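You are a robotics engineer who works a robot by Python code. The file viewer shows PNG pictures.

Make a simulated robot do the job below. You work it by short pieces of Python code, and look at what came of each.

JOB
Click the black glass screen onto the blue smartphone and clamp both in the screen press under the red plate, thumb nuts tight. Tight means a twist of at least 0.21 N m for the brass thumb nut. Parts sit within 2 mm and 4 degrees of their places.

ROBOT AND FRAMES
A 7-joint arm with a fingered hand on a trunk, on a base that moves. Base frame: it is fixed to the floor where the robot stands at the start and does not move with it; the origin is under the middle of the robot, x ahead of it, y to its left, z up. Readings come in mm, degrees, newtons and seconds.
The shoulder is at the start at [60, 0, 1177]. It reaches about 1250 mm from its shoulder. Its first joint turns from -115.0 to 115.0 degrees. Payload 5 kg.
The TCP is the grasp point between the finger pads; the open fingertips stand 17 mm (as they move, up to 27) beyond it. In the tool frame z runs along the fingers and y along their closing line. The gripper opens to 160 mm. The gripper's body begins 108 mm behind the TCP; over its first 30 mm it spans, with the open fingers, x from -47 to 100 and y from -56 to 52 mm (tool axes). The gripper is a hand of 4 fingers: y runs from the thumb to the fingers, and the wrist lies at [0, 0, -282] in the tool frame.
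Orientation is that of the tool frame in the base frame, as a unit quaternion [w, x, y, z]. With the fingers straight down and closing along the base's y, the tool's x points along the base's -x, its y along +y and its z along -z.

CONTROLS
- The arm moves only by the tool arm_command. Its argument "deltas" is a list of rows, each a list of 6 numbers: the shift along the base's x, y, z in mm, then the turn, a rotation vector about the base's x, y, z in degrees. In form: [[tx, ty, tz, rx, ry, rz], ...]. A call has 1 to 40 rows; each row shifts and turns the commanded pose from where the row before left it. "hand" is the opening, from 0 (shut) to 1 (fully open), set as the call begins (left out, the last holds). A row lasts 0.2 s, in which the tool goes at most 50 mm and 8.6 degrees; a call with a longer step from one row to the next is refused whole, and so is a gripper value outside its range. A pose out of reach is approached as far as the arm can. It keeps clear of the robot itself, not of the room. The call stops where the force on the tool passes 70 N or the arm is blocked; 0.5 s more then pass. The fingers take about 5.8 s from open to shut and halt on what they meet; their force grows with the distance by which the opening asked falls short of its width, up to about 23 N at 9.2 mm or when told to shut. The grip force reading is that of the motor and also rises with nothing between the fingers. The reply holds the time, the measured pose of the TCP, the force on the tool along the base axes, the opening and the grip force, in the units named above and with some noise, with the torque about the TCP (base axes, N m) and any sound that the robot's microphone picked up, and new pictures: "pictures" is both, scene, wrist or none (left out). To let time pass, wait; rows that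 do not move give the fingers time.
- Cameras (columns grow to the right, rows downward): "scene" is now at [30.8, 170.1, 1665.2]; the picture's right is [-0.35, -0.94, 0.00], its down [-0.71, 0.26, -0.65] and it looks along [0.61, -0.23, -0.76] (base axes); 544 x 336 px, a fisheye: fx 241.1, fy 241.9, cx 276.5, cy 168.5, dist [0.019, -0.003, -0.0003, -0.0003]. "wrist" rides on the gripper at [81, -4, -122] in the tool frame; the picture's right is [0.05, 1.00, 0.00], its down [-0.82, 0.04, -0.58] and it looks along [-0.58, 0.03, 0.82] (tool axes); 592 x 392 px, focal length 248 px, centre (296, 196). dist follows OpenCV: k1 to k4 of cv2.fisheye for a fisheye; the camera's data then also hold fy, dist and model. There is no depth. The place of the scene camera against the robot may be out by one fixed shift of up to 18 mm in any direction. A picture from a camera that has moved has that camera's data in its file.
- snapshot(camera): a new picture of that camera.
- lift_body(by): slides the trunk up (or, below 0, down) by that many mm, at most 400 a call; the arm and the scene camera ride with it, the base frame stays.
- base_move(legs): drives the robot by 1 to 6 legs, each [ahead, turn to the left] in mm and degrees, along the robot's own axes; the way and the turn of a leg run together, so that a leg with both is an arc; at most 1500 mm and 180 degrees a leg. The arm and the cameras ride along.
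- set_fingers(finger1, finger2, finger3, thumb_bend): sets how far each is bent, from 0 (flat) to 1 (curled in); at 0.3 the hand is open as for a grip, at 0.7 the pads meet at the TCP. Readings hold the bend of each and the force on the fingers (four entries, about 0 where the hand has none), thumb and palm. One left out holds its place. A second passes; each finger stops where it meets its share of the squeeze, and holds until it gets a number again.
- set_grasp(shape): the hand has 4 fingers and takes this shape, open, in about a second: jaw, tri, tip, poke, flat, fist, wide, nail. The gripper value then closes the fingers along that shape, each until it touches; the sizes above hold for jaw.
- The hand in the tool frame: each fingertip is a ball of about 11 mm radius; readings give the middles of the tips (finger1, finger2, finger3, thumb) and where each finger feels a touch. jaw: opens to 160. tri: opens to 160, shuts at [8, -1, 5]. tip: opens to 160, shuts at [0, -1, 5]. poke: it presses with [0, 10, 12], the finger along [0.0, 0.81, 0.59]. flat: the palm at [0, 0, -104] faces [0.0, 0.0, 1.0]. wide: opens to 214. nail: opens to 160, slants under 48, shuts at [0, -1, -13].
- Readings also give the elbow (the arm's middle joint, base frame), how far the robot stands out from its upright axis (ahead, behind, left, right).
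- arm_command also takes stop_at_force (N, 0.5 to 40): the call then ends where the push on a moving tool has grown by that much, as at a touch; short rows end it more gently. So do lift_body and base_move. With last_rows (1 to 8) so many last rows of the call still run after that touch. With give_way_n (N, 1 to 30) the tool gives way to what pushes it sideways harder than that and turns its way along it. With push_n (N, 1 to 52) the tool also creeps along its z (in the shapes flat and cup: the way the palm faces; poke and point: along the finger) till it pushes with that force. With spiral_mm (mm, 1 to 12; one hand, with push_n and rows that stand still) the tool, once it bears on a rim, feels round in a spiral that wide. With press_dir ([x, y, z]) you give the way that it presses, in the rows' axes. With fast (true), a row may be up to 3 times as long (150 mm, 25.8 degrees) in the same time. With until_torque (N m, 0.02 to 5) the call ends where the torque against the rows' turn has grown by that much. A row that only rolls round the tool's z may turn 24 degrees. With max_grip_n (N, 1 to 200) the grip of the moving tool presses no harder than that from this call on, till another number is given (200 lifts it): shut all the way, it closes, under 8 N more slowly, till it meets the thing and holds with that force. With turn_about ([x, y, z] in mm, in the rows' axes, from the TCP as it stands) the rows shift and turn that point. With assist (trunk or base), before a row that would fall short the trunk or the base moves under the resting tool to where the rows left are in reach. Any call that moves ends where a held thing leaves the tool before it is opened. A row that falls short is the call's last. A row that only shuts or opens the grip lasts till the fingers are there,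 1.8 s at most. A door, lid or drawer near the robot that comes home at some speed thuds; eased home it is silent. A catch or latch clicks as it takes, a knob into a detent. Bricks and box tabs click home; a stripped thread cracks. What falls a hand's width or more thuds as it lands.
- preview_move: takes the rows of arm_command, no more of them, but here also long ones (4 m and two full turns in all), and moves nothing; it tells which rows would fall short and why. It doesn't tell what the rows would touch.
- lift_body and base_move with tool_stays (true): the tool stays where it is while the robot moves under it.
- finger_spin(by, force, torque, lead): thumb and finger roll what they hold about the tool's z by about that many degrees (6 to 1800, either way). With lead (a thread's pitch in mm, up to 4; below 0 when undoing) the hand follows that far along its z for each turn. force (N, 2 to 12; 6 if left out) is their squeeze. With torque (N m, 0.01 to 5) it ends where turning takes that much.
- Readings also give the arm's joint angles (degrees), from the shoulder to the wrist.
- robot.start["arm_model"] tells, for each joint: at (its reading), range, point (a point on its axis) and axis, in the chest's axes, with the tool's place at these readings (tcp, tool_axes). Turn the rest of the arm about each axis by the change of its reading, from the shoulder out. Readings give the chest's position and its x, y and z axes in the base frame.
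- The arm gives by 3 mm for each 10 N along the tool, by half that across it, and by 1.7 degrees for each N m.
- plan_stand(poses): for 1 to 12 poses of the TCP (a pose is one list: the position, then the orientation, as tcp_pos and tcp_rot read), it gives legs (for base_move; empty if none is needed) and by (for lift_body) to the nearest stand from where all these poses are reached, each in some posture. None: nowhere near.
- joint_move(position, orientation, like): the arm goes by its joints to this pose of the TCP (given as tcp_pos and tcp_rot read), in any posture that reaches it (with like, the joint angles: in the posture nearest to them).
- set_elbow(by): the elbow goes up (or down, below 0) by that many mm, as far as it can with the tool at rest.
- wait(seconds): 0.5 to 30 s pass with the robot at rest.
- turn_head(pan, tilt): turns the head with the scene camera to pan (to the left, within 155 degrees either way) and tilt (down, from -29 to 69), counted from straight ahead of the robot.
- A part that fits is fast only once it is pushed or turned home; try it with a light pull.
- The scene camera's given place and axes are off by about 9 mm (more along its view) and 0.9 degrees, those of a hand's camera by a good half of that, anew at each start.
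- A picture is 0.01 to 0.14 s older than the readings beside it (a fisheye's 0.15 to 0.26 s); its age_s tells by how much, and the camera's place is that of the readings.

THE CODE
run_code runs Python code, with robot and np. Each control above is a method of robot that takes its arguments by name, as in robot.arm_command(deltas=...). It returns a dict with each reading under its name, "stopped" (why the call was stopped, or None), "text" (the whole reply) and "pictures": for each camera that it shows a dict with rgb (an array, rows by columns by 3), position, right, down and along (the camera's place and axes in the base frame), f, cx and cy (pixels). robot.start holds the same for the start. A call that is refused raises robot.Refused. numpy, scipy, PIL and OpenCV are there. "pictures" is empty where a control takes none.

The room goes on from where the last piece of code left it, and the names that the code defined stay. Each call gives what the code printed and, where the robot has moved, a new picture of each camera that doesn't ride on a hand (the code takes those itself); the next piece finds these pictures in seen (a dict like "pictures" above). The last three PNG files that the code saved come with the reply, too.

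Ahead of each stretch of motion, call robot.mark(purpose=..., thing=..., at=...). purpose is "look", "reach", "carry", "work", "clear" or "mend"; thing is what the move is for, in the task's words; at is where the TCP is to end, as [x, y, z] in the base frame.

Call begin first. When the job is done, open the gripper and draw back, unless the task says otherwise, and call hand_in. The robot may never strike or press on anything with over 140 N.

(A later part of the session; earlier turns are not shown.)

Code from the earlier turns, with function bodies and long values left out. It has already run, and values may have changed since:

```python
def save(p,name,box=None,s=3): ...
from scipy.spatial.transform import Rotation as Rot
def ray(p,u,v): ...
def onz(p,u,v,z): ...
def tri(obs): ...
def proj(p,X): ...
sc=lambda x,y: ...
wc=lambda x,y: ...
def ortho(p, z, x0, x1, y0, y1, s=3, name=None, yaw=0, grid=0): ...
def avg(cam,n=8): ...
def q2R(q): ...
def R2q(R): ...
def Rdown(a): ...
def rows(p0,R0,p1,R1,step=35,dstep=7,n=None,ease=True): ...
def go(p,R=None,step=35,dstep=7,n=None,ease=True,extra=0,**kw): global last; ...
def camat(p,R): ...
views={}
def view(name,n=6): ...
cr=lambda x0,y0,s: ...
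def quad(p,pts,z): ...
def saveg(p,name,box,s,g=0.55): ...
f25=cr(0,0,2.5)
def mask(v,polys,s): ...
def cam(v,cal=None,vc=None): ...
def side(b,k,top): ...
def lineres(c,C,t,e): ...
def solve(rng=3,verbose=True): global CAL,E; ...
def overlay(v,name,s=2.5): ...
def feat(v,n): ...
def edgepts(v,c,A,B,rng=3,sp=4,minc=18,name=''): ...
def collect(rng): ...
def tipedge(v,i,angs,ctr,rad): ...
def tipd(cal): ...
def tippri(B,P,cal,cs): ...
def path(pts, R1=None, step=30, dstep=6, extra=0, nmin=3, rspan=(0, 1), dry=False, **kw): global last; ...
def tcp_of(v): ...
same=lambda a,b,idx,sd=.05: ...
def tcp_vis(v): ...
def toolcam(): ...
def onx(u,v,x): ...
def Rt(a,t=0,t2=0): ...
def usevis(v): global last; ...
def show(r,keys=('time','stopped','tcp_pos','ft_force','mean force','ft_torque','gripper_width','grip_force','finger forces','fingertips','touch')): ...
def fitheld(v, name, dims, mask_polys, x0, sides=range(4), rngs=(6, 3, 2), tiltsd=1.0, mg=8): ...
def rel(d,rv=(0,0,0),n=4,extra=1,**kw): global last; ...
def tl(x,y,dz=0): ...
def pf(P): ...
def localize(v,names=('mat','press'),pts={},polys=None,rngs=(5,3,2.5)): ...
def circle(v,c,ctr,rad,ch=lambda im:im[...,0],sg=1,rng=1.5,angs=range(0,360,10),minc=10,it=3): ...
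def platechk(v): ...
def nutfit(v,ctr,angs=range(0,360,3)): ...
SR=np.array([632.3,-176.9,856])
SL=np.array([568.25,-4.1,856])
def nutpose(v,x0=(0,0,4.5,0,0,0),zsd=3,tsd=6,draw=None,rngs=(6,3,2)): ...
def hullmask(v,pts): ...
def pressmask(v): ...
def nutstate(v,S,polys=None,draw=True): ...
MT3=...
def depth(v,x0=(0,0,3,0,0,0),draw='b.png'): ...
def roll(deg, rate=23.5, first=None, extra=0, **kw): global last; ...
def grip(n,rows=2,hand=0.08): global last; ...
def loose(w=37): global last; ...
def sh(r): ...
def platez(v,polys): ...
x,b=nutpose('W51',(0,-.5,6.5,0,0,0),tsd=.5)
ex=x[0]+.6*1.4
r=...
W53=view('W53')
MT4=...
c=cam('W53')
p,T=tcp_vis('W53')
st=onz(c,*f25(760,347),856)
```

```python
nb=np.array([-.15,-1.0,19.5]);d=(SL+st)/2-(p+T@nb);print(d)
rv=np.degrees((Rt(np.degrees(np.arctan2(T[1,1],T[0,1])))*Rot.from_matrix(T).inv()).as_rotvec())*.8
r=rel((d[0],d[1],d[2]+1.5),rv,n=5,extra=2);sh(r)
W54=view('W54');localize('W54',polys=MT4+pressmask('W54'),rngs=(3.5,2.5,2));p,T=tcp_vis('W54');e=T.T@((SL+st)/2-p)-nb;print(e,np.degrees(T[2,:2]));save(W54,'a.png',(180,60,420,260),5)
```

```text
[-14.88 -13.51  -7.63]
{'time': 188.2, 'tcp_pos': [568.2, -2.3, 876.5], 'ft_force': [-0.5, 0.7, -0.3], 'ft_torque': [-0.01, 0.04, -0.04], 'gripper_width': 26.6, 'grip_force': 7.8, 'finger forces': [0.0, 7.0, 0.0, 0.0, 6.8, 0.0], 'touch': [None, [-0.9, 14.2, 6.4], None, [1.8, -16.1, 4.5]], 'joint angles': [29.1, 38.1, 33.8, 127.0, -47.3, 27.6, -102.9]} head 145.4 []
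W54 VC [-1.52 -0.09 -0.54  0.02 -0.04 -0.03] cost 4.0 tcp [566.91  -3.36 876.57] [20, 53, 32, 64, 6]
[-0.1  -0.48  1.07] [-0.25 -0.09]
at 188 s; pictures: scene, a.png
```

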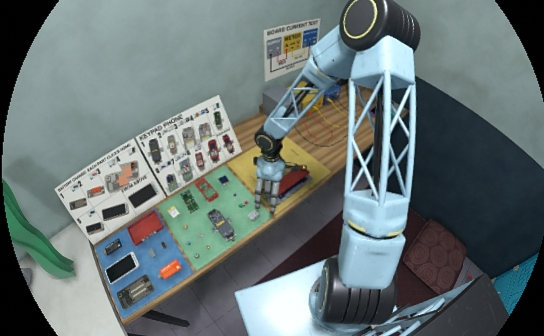

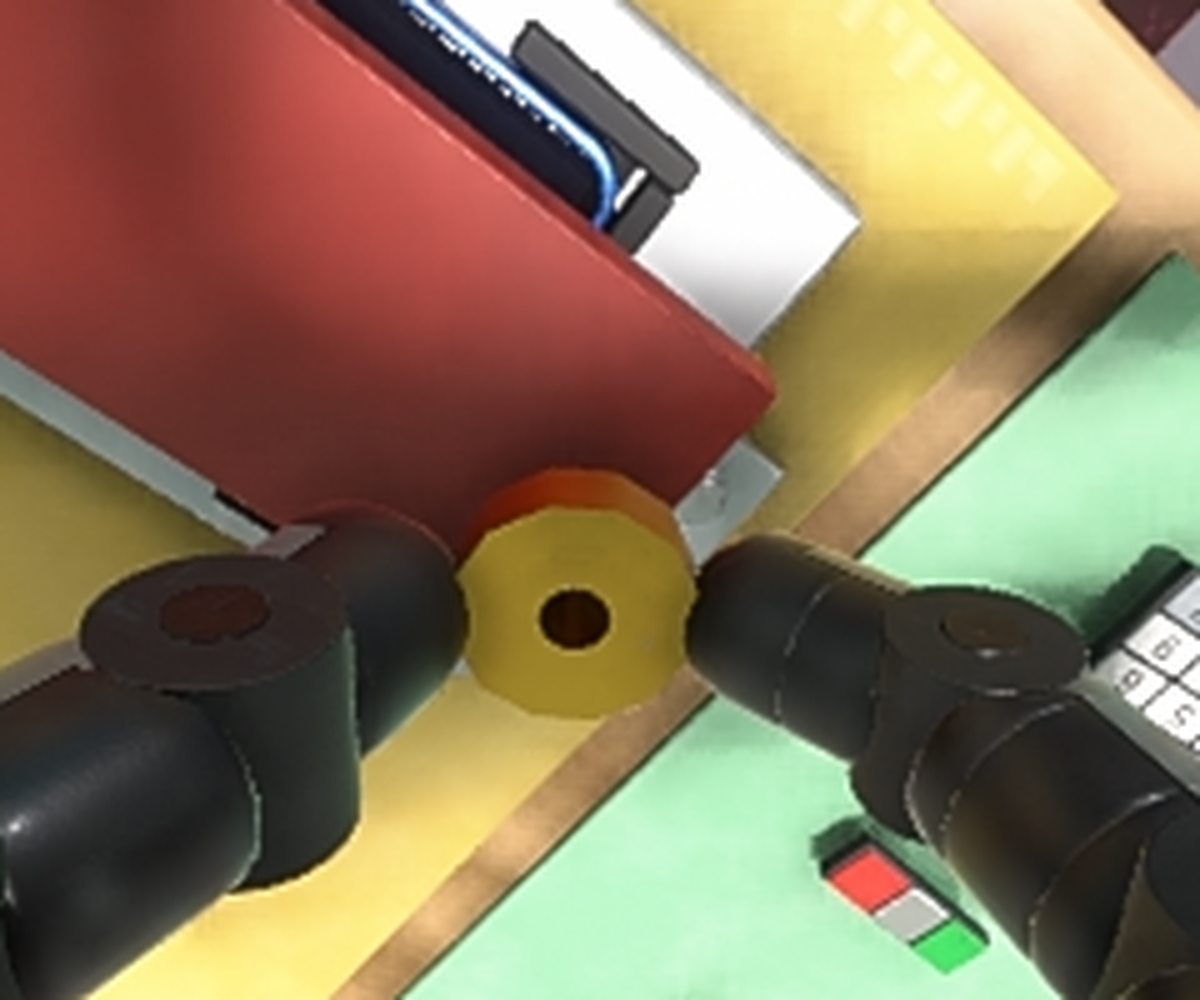

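```python
d=tl(-.05,-.35,-.6)
r=last=robot.arm_command(deltas=[[float(d[0]),float(d[1]),-.6,0,0,0]]+[[0,0,z,0,0,0] for z in(-.8,-.8,-1,-1.5,-2,-2,-1.2,-.8,-.6)],stop_at_force=2.5);sh(r)
r=last=robot.arm_command(deltas=[[0]*6]*3,push_n=2);show(r)
view('W55');depth('W55',(0,-.7,5,0,0,0));localize('W55',polys=MT4+pressmask('W55'),rngs=(3.5,2.5,2));p,T=tcp_vis('W55');print(T.T@(SL-p),np.degrees(T[2,:2]))
```

```text
{'time': 190.4, 'tcp_pos': [568.1, -2.2, 865.2], 'ft_force': [0.4, -0.6, -0.1], 'ft_torque': [0.0, 0.01, 0.01], 'gripper_width': 26.6, 'grip_force': 8.3, 'finger forces': [0.0, 7.0, 0.0, 0.0, 7.1, 0.0], 'touch': [None, [-1.0, 16.0, 6.3], None, [1.4, -15.0, 5.0]], 'joint angles': [28.0, 39.1, 32.4, 126.9, -48.6, 26.6, -101.8]} head 145.4 []
{'time': 191.3, 'tcp_pos': [567.9, -2.9, 864.9], 'ft_force': [2.4, 0.8, 2.0], 'mean force': [1.17, 0.53, 0.09], 'ft_torque': [0.06, 0.05, 0.03], 'gripper_width': 26.8, 'grip_force': 7.9, 'finger forces': [0.0, 6.9, 0.0, 0.1, 7.7, 0.0], 'fingertips': [[30.6, 95.6, 4.5], [0.4, 21.7, 6.2], [-29.1, 94.4, 5.4], [-0.1, -26.8, 3.1]], 'touch': [None, [-1.3, 14.0, 6.1], None, [2.5, -14.7, 3.6]]} head 145.38 tilt y,x [-0.06 -0.36]
W55 nut top [-0.74 -0.59  4.54] tilt [-0.05 -1.43] spin 2.1 bottom [-1.12 -0.57 19.54] cost 15.1 95
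stud tip below nut top 4.3 49.6
W55 VC [ 0.26  0.08  0.13 -0.02 -0.08 -0.08] cost 3.2 tcp [567.55  -3.46 864.28] [19, 57, 33, 34, 7]
[ 0.17 -0.94  8.28] [-0.34  0.04]
at 191 s; pictures: scene, b.png
```

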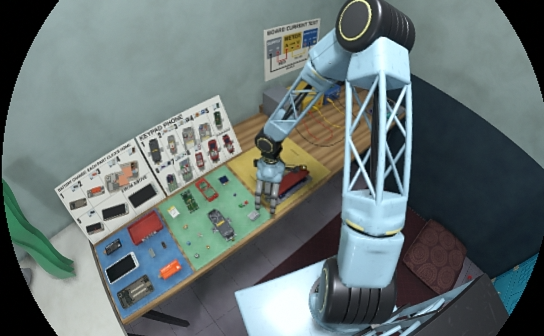

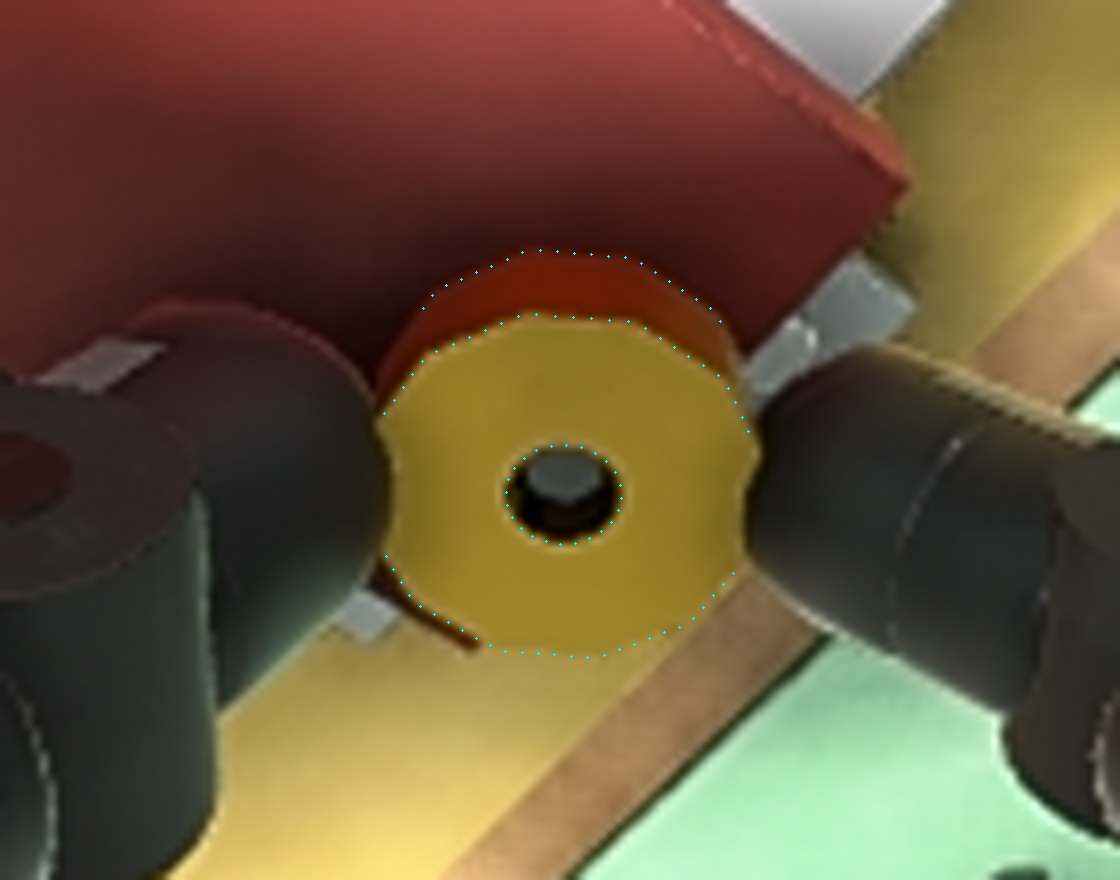

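```python
robot.mark(purpose='work',thing='brass thumb nut',at=[568.2,-4,861])
sh(roll(-300,rate=20,first=tl(0,-.5,0),push_n=1.5,until_torque=0.12));turnedL=300
view('W56');depth('W56',(0,-.3,5,0,0,0));localize('W56',polys=MT4+pressmask('W56'),rngs=(3,2.5,2));p,T=tcp_vis('W56');print(T.T@(SL-p),np.degrees(T[2,:2]));save(views['W56'],'a.png',None,2)
```

```text
{'time': 196.7, 'tcp_pos': [566.9, -2.8, 863.4], 'ft_force': [2.5, -2.8, -1.2], 'ft_torque': [-0.02, 0.02, 0.01], 'gripper_width': 27.4, 'grip_force': 7.9, 'finger forces': [0.0, 6.8, 0.0, 0.0, 7.0, 0.0], 'touch': [None, [-0.1, 15.1, 6.0], None, [3.4, -14.7, 3.1]], 'joint angles': [-28.4, 40.6, -34.7, 126.4, 52.2, 28.5, 107.0]} head -154.9 []
W56 nut top [ 0.06 -0.27  5.34] tilt [ 0.07 -1.65] spin 1.2 bottom [-0.37 -0.29 20.33] cost 16.7 91
stud tip below nut top 3.0 45.2
W56 VC [-0.39 -0.65 -1.03 -0.01  0.05  0.25] cost 9.9 tcp [566.83  -3.17 863.18] [49, 46, 37, 2, 42]
[ 1.44 -0.88  7.18] [ 0.03 -0.09]
at 197 s; pictures: scene, b.png, a.png
```

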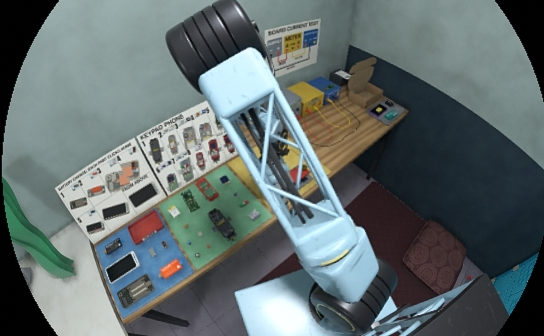

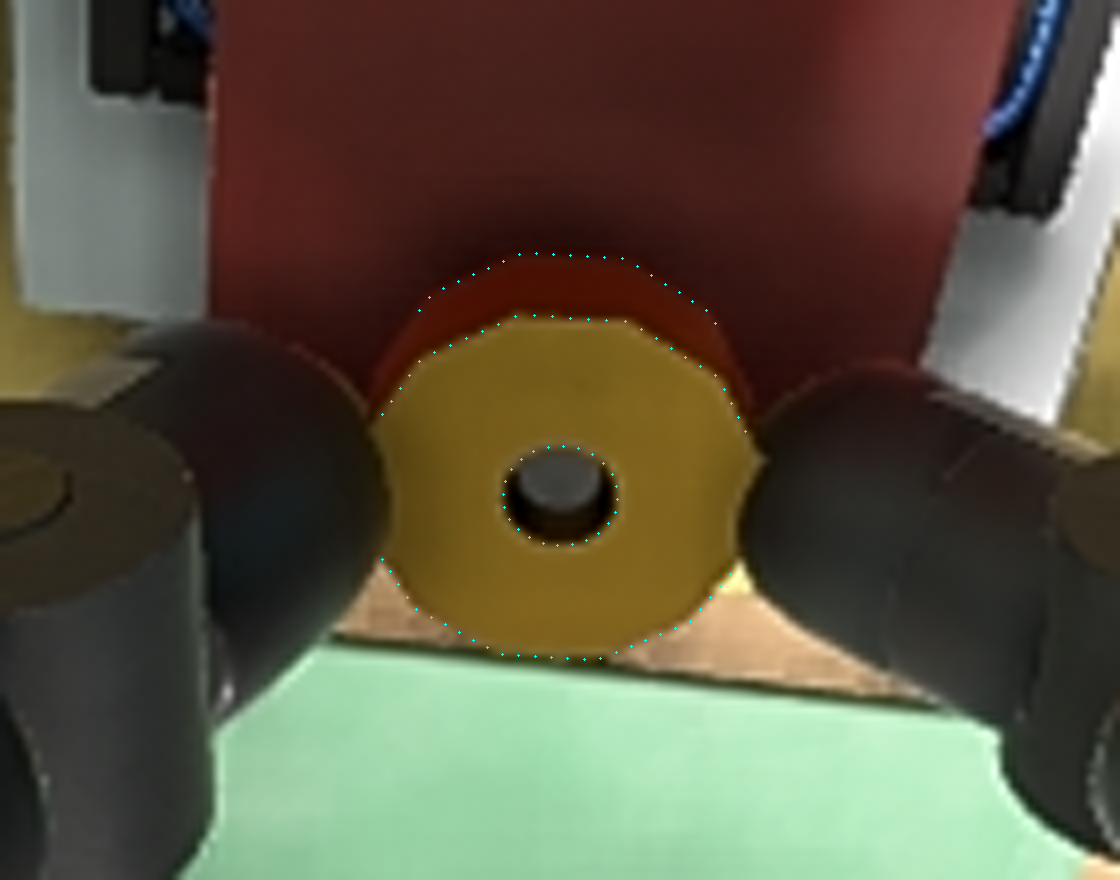

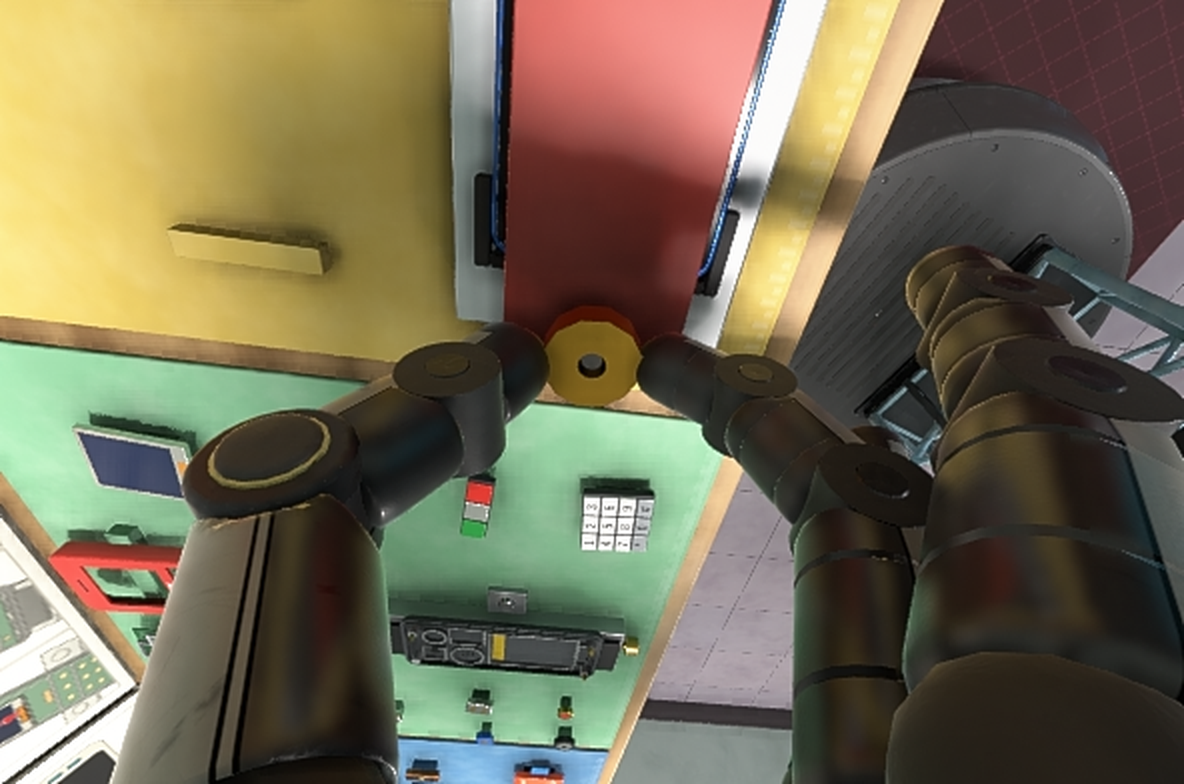

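```python
for i,f in enumerate([(.5,-.5,-1.0),(0,0,-.8)]):
    loose();r=roll(300,first=f);sh(r)
    grip(8)
    r=roll(-300,until_torque=0.12);sh(r)
    if r['stopped']: break
    turnedL+=300
view('W57');depth('W57',(0,-.3,5,0,0,0));localize('W57',polys=MT4+pressmask('W57'),rngs=(3,2.5,2));p,T=tcp_vis('W57');print(T.T@(SL-p),np.degrees(T[2,:2]))
```

```text
{'time': 202.6, 'tcp_pos': [570.4, -2.2, 862.1], 'ft_force': [0.0, -0.3, 0.4], 'ft_torque': [0.01, 0.02, 0.01], 'gripper_width': 37.6, 'grip_force': 0.1, 'finger forces': [0.0, 0.0, 0.0, 0.0, 0.0, 0.1], 'joint angles': [28.1, 39.8, 32.4, 126.6, -49.3, 26.5, -101.3]} head 145.4 []
{'time': 208.3, 'tcp_pos': [568.2, -1.4, 861.6], 'ft_force': [0.2, -2.7, -0.1], 'ft_torque': [-0.04, 0.02, 0.03], 'gripper_width': 24.6, 'grip_force': 8.4, 'finger forces': [0.0, 5.9, 0.0, 0.1, 4.8, 0.0], 'touch': [None, [0.2, 13.9, 5.6], None, [0.9, -14.5, 4.2]], 'joint angles': [-27.7, 41.0, -34.2, 126.0, 52.3, 28.5, 106.7]} head -154.8 []
{'time': 213.3, 'tcp_pos': [567.8, -3.2, 859.9], 'ft_force': [0.1, 1.5, 0.1], 'ft_torque': [-0.05, -0.01, 0.03], 'gripper_width': 37.5, 'grip_force': 0.0, 'finger forces': [0.1, 0.0, 0.0, 0.1, 0.1, 0.0], 'joint angles': [28.0, 39.9, 32.3, 126.6, -49.8, 26.5, -101.0]} head 145.4 []
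{'time': 218.3, 'tcp_pos': [569.0, -3.4, 861.4], 'ft_force': [1.4, -2.9, 0.5], 'ft_torque': [-0.02, 0.03, -0.02], 'gripper_width': 25.4, 'grip_force': 8.1, 'finger forces': [0.0, 5.5, 0.1, 0.0, 5.7, 0.0], 'touch': [None, [0.1, 14.8, 6.1], None, [0.3, -13.8, 5.2]], 'joint angles': [-28.1, 40.9, -34.3, 126.2, 52.3, 28.3, 107.2]} head -155.1 []
W57 nut top [-1.23  0.58  4.29] tilt [ 0.12 -1.67] spin -7.9 bottom [-1.67  0.55 19.28] cost 21.6 76
stud tip below nut top 1.0 88.1
W57 VC [ 0.68 -0.8  -1.22 -0.05  0.01  0.09] cost 13.3 tcp [568.21  -3.77 860.33] [47, 46, 39, 43]
[0.3  0.1  4.33] [0.08 0.08]
at 218 s; pictures: scene, b.png
```

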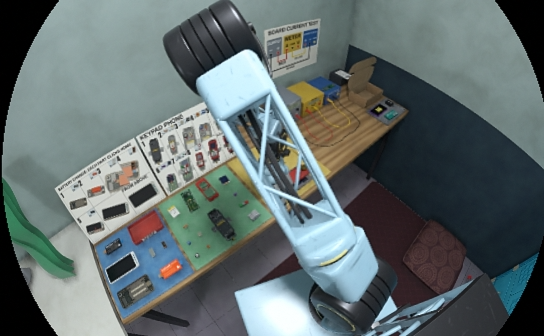

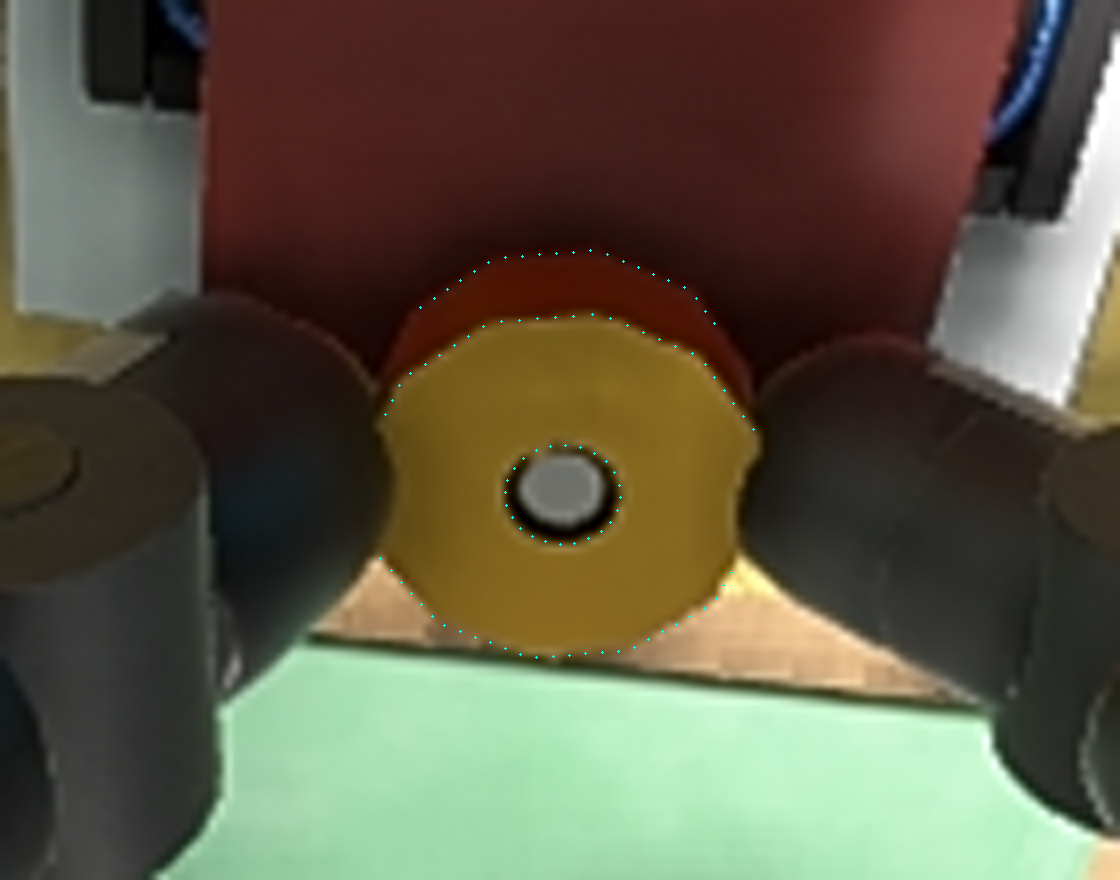

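```python
loose();r=roll(300,first=(.1,-.3,.1));sh(r)
grip(8)
r=roll(-300,until_torque=0.12);sh(r)
view('W58');x=depth('W58',(0,0,5,0,0,0))
if not r['stopped']:
    turnedL+=300
    loose();r=roll(300);sh(r)
    sh(grip(18,rows=3))
    D=[[0,0,0,0,0,-a] for a in [8]+[20]*8+[12]+[6]*20]
    r=last=robot.arm_command(deltas=D,until_torque=0.14);sh(r)
    view('W59');x=depth('W59',(0,0,5.5,0,0,0));save(views['W59'],'a.png',None,2)
```

```text
{'time': 223.5, 'tcp_pos': [568.7, -4.1, 860.2], 'ft_force': [0.0, -0.5, -0.4], 'ft_torque': [0.02, 0.02, 0.03], 'gripper_width': 37.0, 'grip_force': 0.0, 'finger forces': [0.0, 0.0, 0.0, 0.0, 0.0, 0.1], 'joint angles': [28.0, 39.8, 32.3, 126.7, -49.8, 26.6, -101.2]} head 145.7 []
{'time': 228.2, 'tcp_pos': [568.3, -3.6, 861.2], 'ft_force': [0.8, -2.8, 0.3], 'ft_torque': [-0.02, 0.03, 0.01], 'gripper_width': 24.2, 'grip_force': 8.1, 'finger forces': [0.0, 6.1, 0.0, 0.0, 5.7, 0.0], 'touch': [None, [0.1, 15.1, 6.6], None, [-0.1, -14.1, 3.4]], 'joint angles': [-27.8, 40.9, -34.2, 126.2, 52.5, 28.2, 107.0]} head -155.3 []
W58 nut top [-1.17  0.49  5.63] tilt [ 0.   -1.82] spin 9.1 bottom [-1.65  0.49 20.63] cost 22.8 78
stud tip below nut top -0.2 111.1
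{'time': 233.4, 'tcp_pos': [569.3, -4.3, 859.3], 'ft_force': [0.5, -0.6, 0.3], 'ft_torque': [0.02, 0.0, 0.01], 'gripper_width': 37.1, 'grip_force': 0.1, 'finger forces': [0.0, 0.1, 0.1, 0.0, 0.1, 0.1], 'joint angles': [28.0, 39.9, 32.3, 126.6, -49.8, 26.7, -101.1]} head 145.4 []
{'time': 235.1, 'tcp_pos': [569.6, -3.9, 859.7], 'ft_force': [-1.7, 1.2, -0.3], 'ft_torque': [0.03, 0.0, -0.04], 'gripper_width': 27.4, 'grip_force': 17.6, 'finger forces': [0.0, 15.6, 0.0, 0.0, 13.6, 0.1], 'touch': [None, [1.0, 15.5, 6.5], None, [-1.8, -14.6, 2.6]], 'joint angles': [27.9, 39.9, 32.2, 126.6, -49.7, 26.5, -100.7]} head 145.0 []
{'time': 241.6, 'tcp_pos': [567.0, -2.9, 859.5], 'ft_force': [2.3, -0.9, 0.1], 'ft_torque': [-0.04, 0.0, 0.05], 'gripper_width': 24.9, 'grip_force': 18.3, 'finger forces': [0.0, 13.7, 0.1, 0.0, 15.0, 0.1], 'touch': [None, [0.0, 14.0, 6.0], None, [0.7, -14.4, 3.2]], 'joint angles': [-27.3, 41.0, -33.9, 126.0, 51.9, 28.3, 106.8]} head -154.8 []
W59 nut top [-1.56  0.08  6.73] tilt [ 0.08 -1.65] spin 0.2 bottom [-1.99  0.06 21.72] cost 17.0 78
stud tip below nut top -1.0 86.9
at 242 s; pictures: scene, b.png, a.png
```

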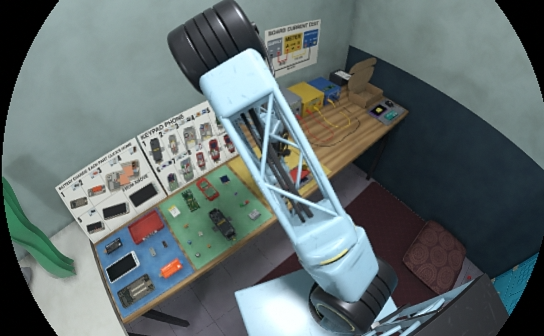

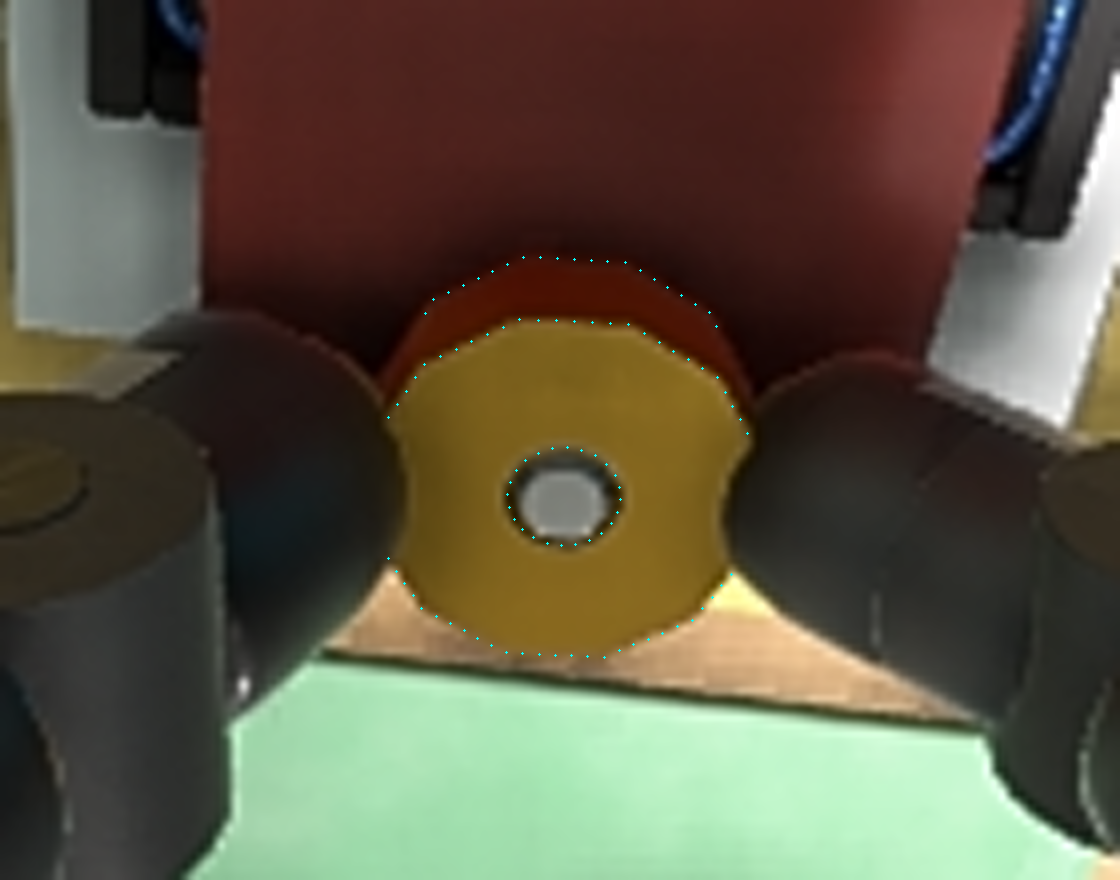

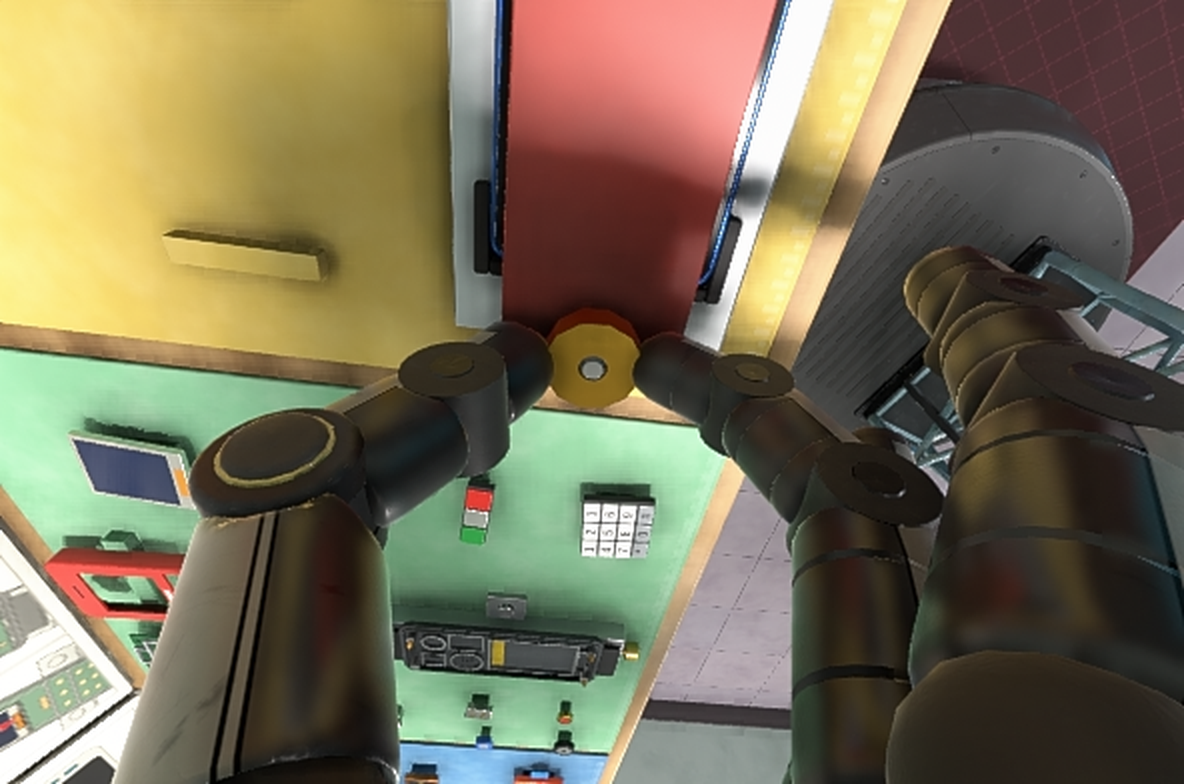

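```python
turnedL=1500
loose();r=roll(300,first=(0,0,.1));sh(r)
sh(grip(20,rows=3));print('zero',last['ft_torque'])
def head(): M=q2R(last['tcp_rot']).as_matrix();return np.degrees(np.arctan2(M[1,1],M[0,1]))
h0=head();log=[]
for i in range(5):
    r=last=robot.arm_command(deltas=[[0,0,0,0,0,-5]]*8,until_torque=0.14);sh(r);log.append(((h0-head())%360,r['ft_torque'][2]))
    if r['stopped'] or r['ft_torque'][2]>.15: break
print(log)
view('W60');x=depth('W60',(0,0,6,0,0,0));save(views['W60'],'a.png',None,2)
```

```text
{'time': 246.7, 'tcp_pos': [569.7, -4.3, 860.1], 'ft_force': [-0.5, -0.5, 1.0], 'ft_torque': [-0.03, -0.03, 0.0], 'gripper_width': 37.1, 'grip_force': 0.0, 'finger forces': [0.0, 0.1, 0.0, 0.1, 1.3, 0.1], 'touch': [None, None, None, [1.5, -35.2, 18.6]], 'joint angles': [28.4, 40.1, 32.7, 126.4, -49.7, 27.1, -101.3]} head 145.4 []
{'time': 248.4, 'tcp_pos': [568.7, -3.8, 858.8], 'ft_force': [-1.2, 2.3, -0.5], 'ft_torque': [0.03, 0.04, -0.03], 'gripper_width': 28.3, 'grip_force': 19.4, 'finger forces': [0.0, 17.4, 0.0, 0.1, 15.9, 0.0], 'touch': [None, [1.0, 15.7, 5.3], None, [-1.3, -13.8, 3.2]], 'joint angles': [28.4, 40.2, 32.7, 126.4, -49.6, 27.0, -101.0]} head 145.0 []
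zero [0.03, 0.04, -0.03]
{'time': 250.4, 'stopped': 'stopped in row 6: the torque grew by the amount asked; the commanded pose is now the measured one', 'tcp_pos': [568.9, -3.6, 859.3], 'ft_force': [-1.3, -0.8, -0.6], 'ft_torque': [-0.04, -0.01, 0.11], 'gripper_width': 27.1, 'grip_force': 19.3, 'finger forces': [0.0, 16.7, 0.1, 0.1, 16.2, 0.0], 'touch': [None, [0.5, 14.6, 4.4], None, [-0.6, -12.8, 4.4]], 'joint angles': [22.8, 38.1, 26.1, 126.6, -42.8, 23.8, -80.5]} head 119.0 []
[(np.float64(26.064642280794885), 0.11)]
W60 nut top [-0.98  0.78  6.09] tilt [ 0.   -1.83] spin -13.7 bottom [-1.46  0.77 21.08] cost 21.4 84
stud tip below nut top -0.8 119.4
at 250 s; pictures: scene, b.png, a.png
```

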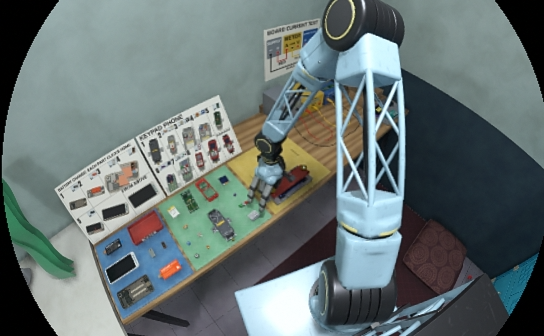

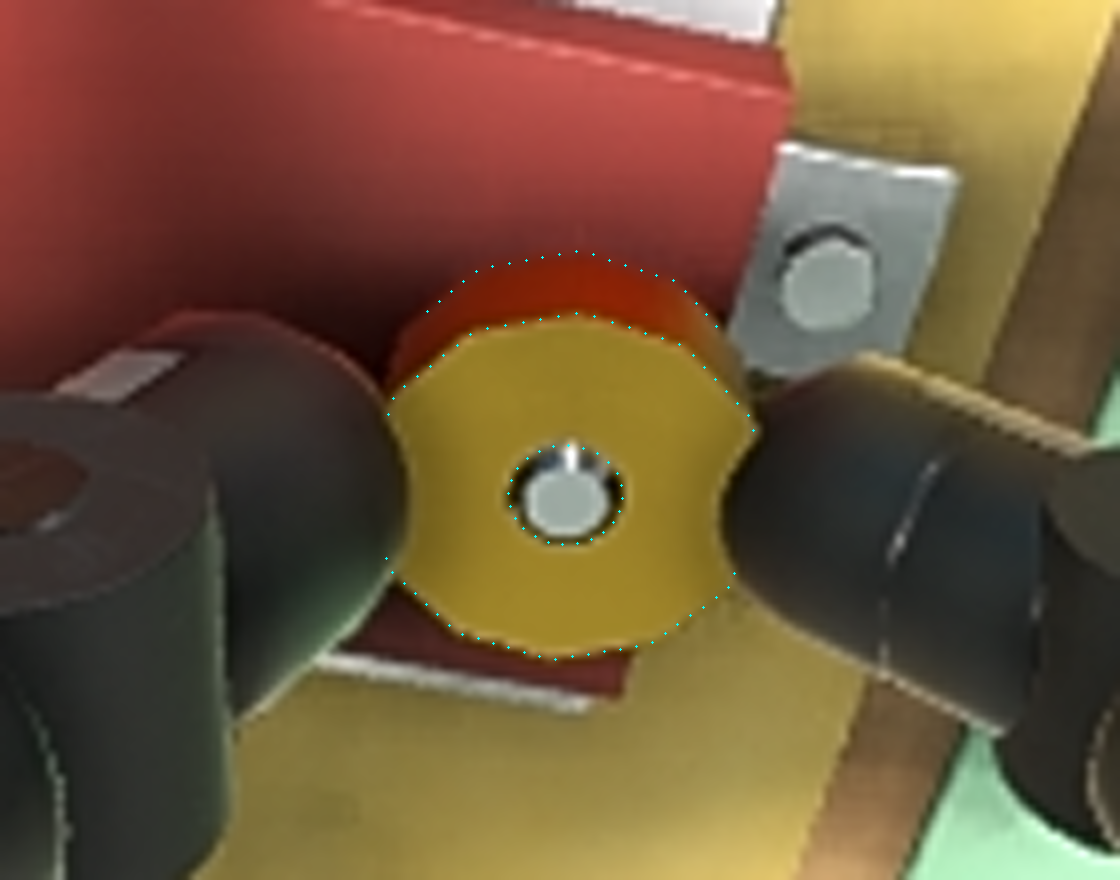

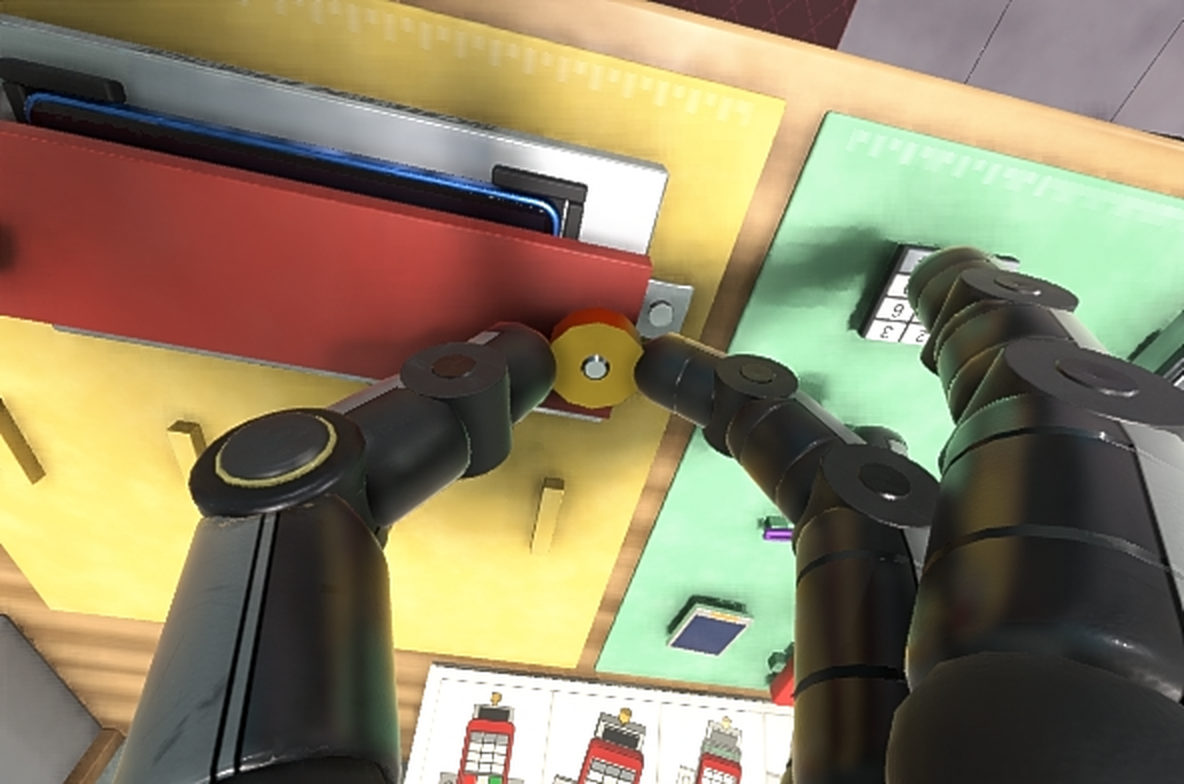

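```python
import io,contextlib
def spin():
    view('tmp',3)
    with contextlib.redirect_stdout(io.StringIO()): x,b=nutpose('tmp',(-1,.4,6.3,0,0,0),tsd=.5,rngs=(3,2))
    return round((x[5]+15)%30-15,1)
def step(a,n=4,**kw):
    global last
    r=last=robot.arm_command(deltas=[[0,0,0,0,0,-a/n]]*n,**kw)
    print('head',round(head(),1),'tq',r['ft_torque'],'F',r['ft_force'],'grip',r['grip_force'],r['finger forces'],r['gripper_width'],'spin',spin(),r['stopped'],[l for l in r['text'].split('\n') if l.startswith('heard')]);return r
for i in range(5):
    r=step(12,until_torque=0.15)
    if r['stopped'] or r['ft_torque'][2]>.25: break
```

```text
head 107.5 tq [0.0, -0.03, 0.19] F [0.1, 0.6, 0.3] grip 19.9 [0.0, 17.2, 0.0, 0.0, 16.7, 0.0] 27.1 spin 12.3 None []
head 95.2 tq [-0.02, 0.01, 0.26] F [0.7, 1.0, 0.1] grip 20.8 [0.0, 18.5, 0.0, 0.0, 16.9, 0.0] 27.1 spin 7.4 None []
at 253 s; pictures: scene
```

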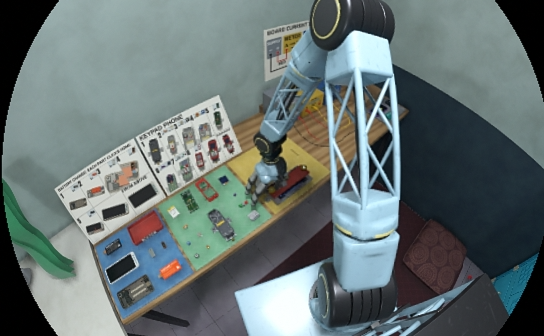

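```python
r=step(9,n=3,until_torque=0.15)
tq=[]
for i in range(4):
    r=last=robot.arm_command(deltas=[[0]*6]);tq.append(r['ft_torque'][2])
print(tq,spin(),head());sh(r)
```

```text
head 86.2 tq [-0.02, 0.01, 0.32] F [-0.6, -0.8, 0.7] grip 20.0 [0.0, 18.8, 0.1, 0.0, 19.3, 0.0] 27.1 spin 5.4 None []
[0.36, 0.31, 0.31, 0.31] 5.6 86.44855978622756
{'time': 255.0, 'tcp_pos': [569.0, -5.4, 860.2], 'ft_force': [1.4, -2.5, 2.1], 'ft_torque': [-0.03, 0.0, 0.31], 'gripper_width': 27.0, 'grip_force': 20.4, 'finger forces': [0.1, 17.8, 0.1, 0.1, 20.2, 0.1], 'touch': [None, [-0.7, 15.5, 5.5], None, [1.1, -13.4, 4.2]], 'joint angles': [16.4, 36.5, 18.7, 126.5, -32.2, 21.4, -57.2]} head 86.4 []
at 255 s; pictures: scene
```

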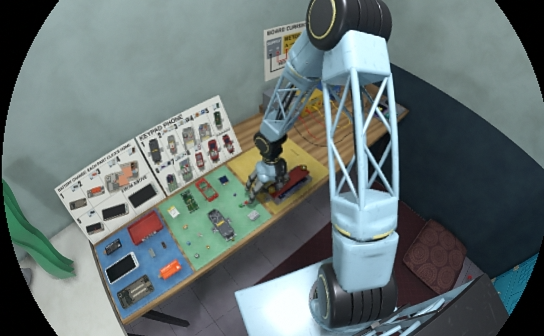

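```python
robot.mark(purpose='clear',thing='brass thumb nut',at=[570,-9,884])
loose(39);print('spin after release',spin(),head());view('W61');save(views['W61'],'c.png',None,2)
robot.mark(purpose='reach',thing='brass thumb nut',at=[632,-176.6,860.5])
localize('W61',polys=MT3+pressmask('W61'),rngs=(3,2.5,2));usevis('W61')
r=path([(570,-9,883),(600,-90,891),(630,-171,884),(632.2,-176.6,877)],Rt(97,0),step=26,extra=1);sh(r)
view('W62');x,b=nutpose('W62',(0,0,23,0,0,0),tsd=.5,zsd=1.5,draw='b.png');localize('W62',polys=MT3+pressmask('W62'),rngs=(3,2.5,2));p,T=tcp_vis('W62');print(T.T@(SR-p));save(views['W62'],'a.png',None,2)
```

```text
spin after release 4.5 85.8721194120512
W61 VC [ 1.77 -0.54  0.22  0.04 -0.02  0.07] cost 9.1 tcp [568.93  -4.73 860.81] [49, 46, 87, 14, 7]
{'time': 259.5, 'tcp_pos': [632.5, -175.5, 876.3], 'ft_force': [0.0, 0.3, -0.1], 'ft_torque': [-0.02, 0.01, 0.0], 'gripper_width': 41.2, 'grip_force': 0.1, 'finger forces': [0.1, 0.0, 0.1, 0.1, 0.0, 0.1], 'joint angles': [37.6, 41.6, 25.8, 113.5, -32.9, 32.1, -86.0]} head 96.9 []
W62 nut top [ 0.15 -0.22 22.15] tilt [-0.04 -2.19] spin 7.0 bottom [-0.42 -0.21 37.14] cost 19.6 88
W62 VC [ 1.65 -1.34 -0.25  0.06 -0.09  0.07] cost 4.9 tcp [ 633.21 -176.63  875.96] [35, 68, 53, 8]
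[ 1.02 -0.21 19.95]
at 259 s; pictures: scene, c.png, b.png, a.png
```

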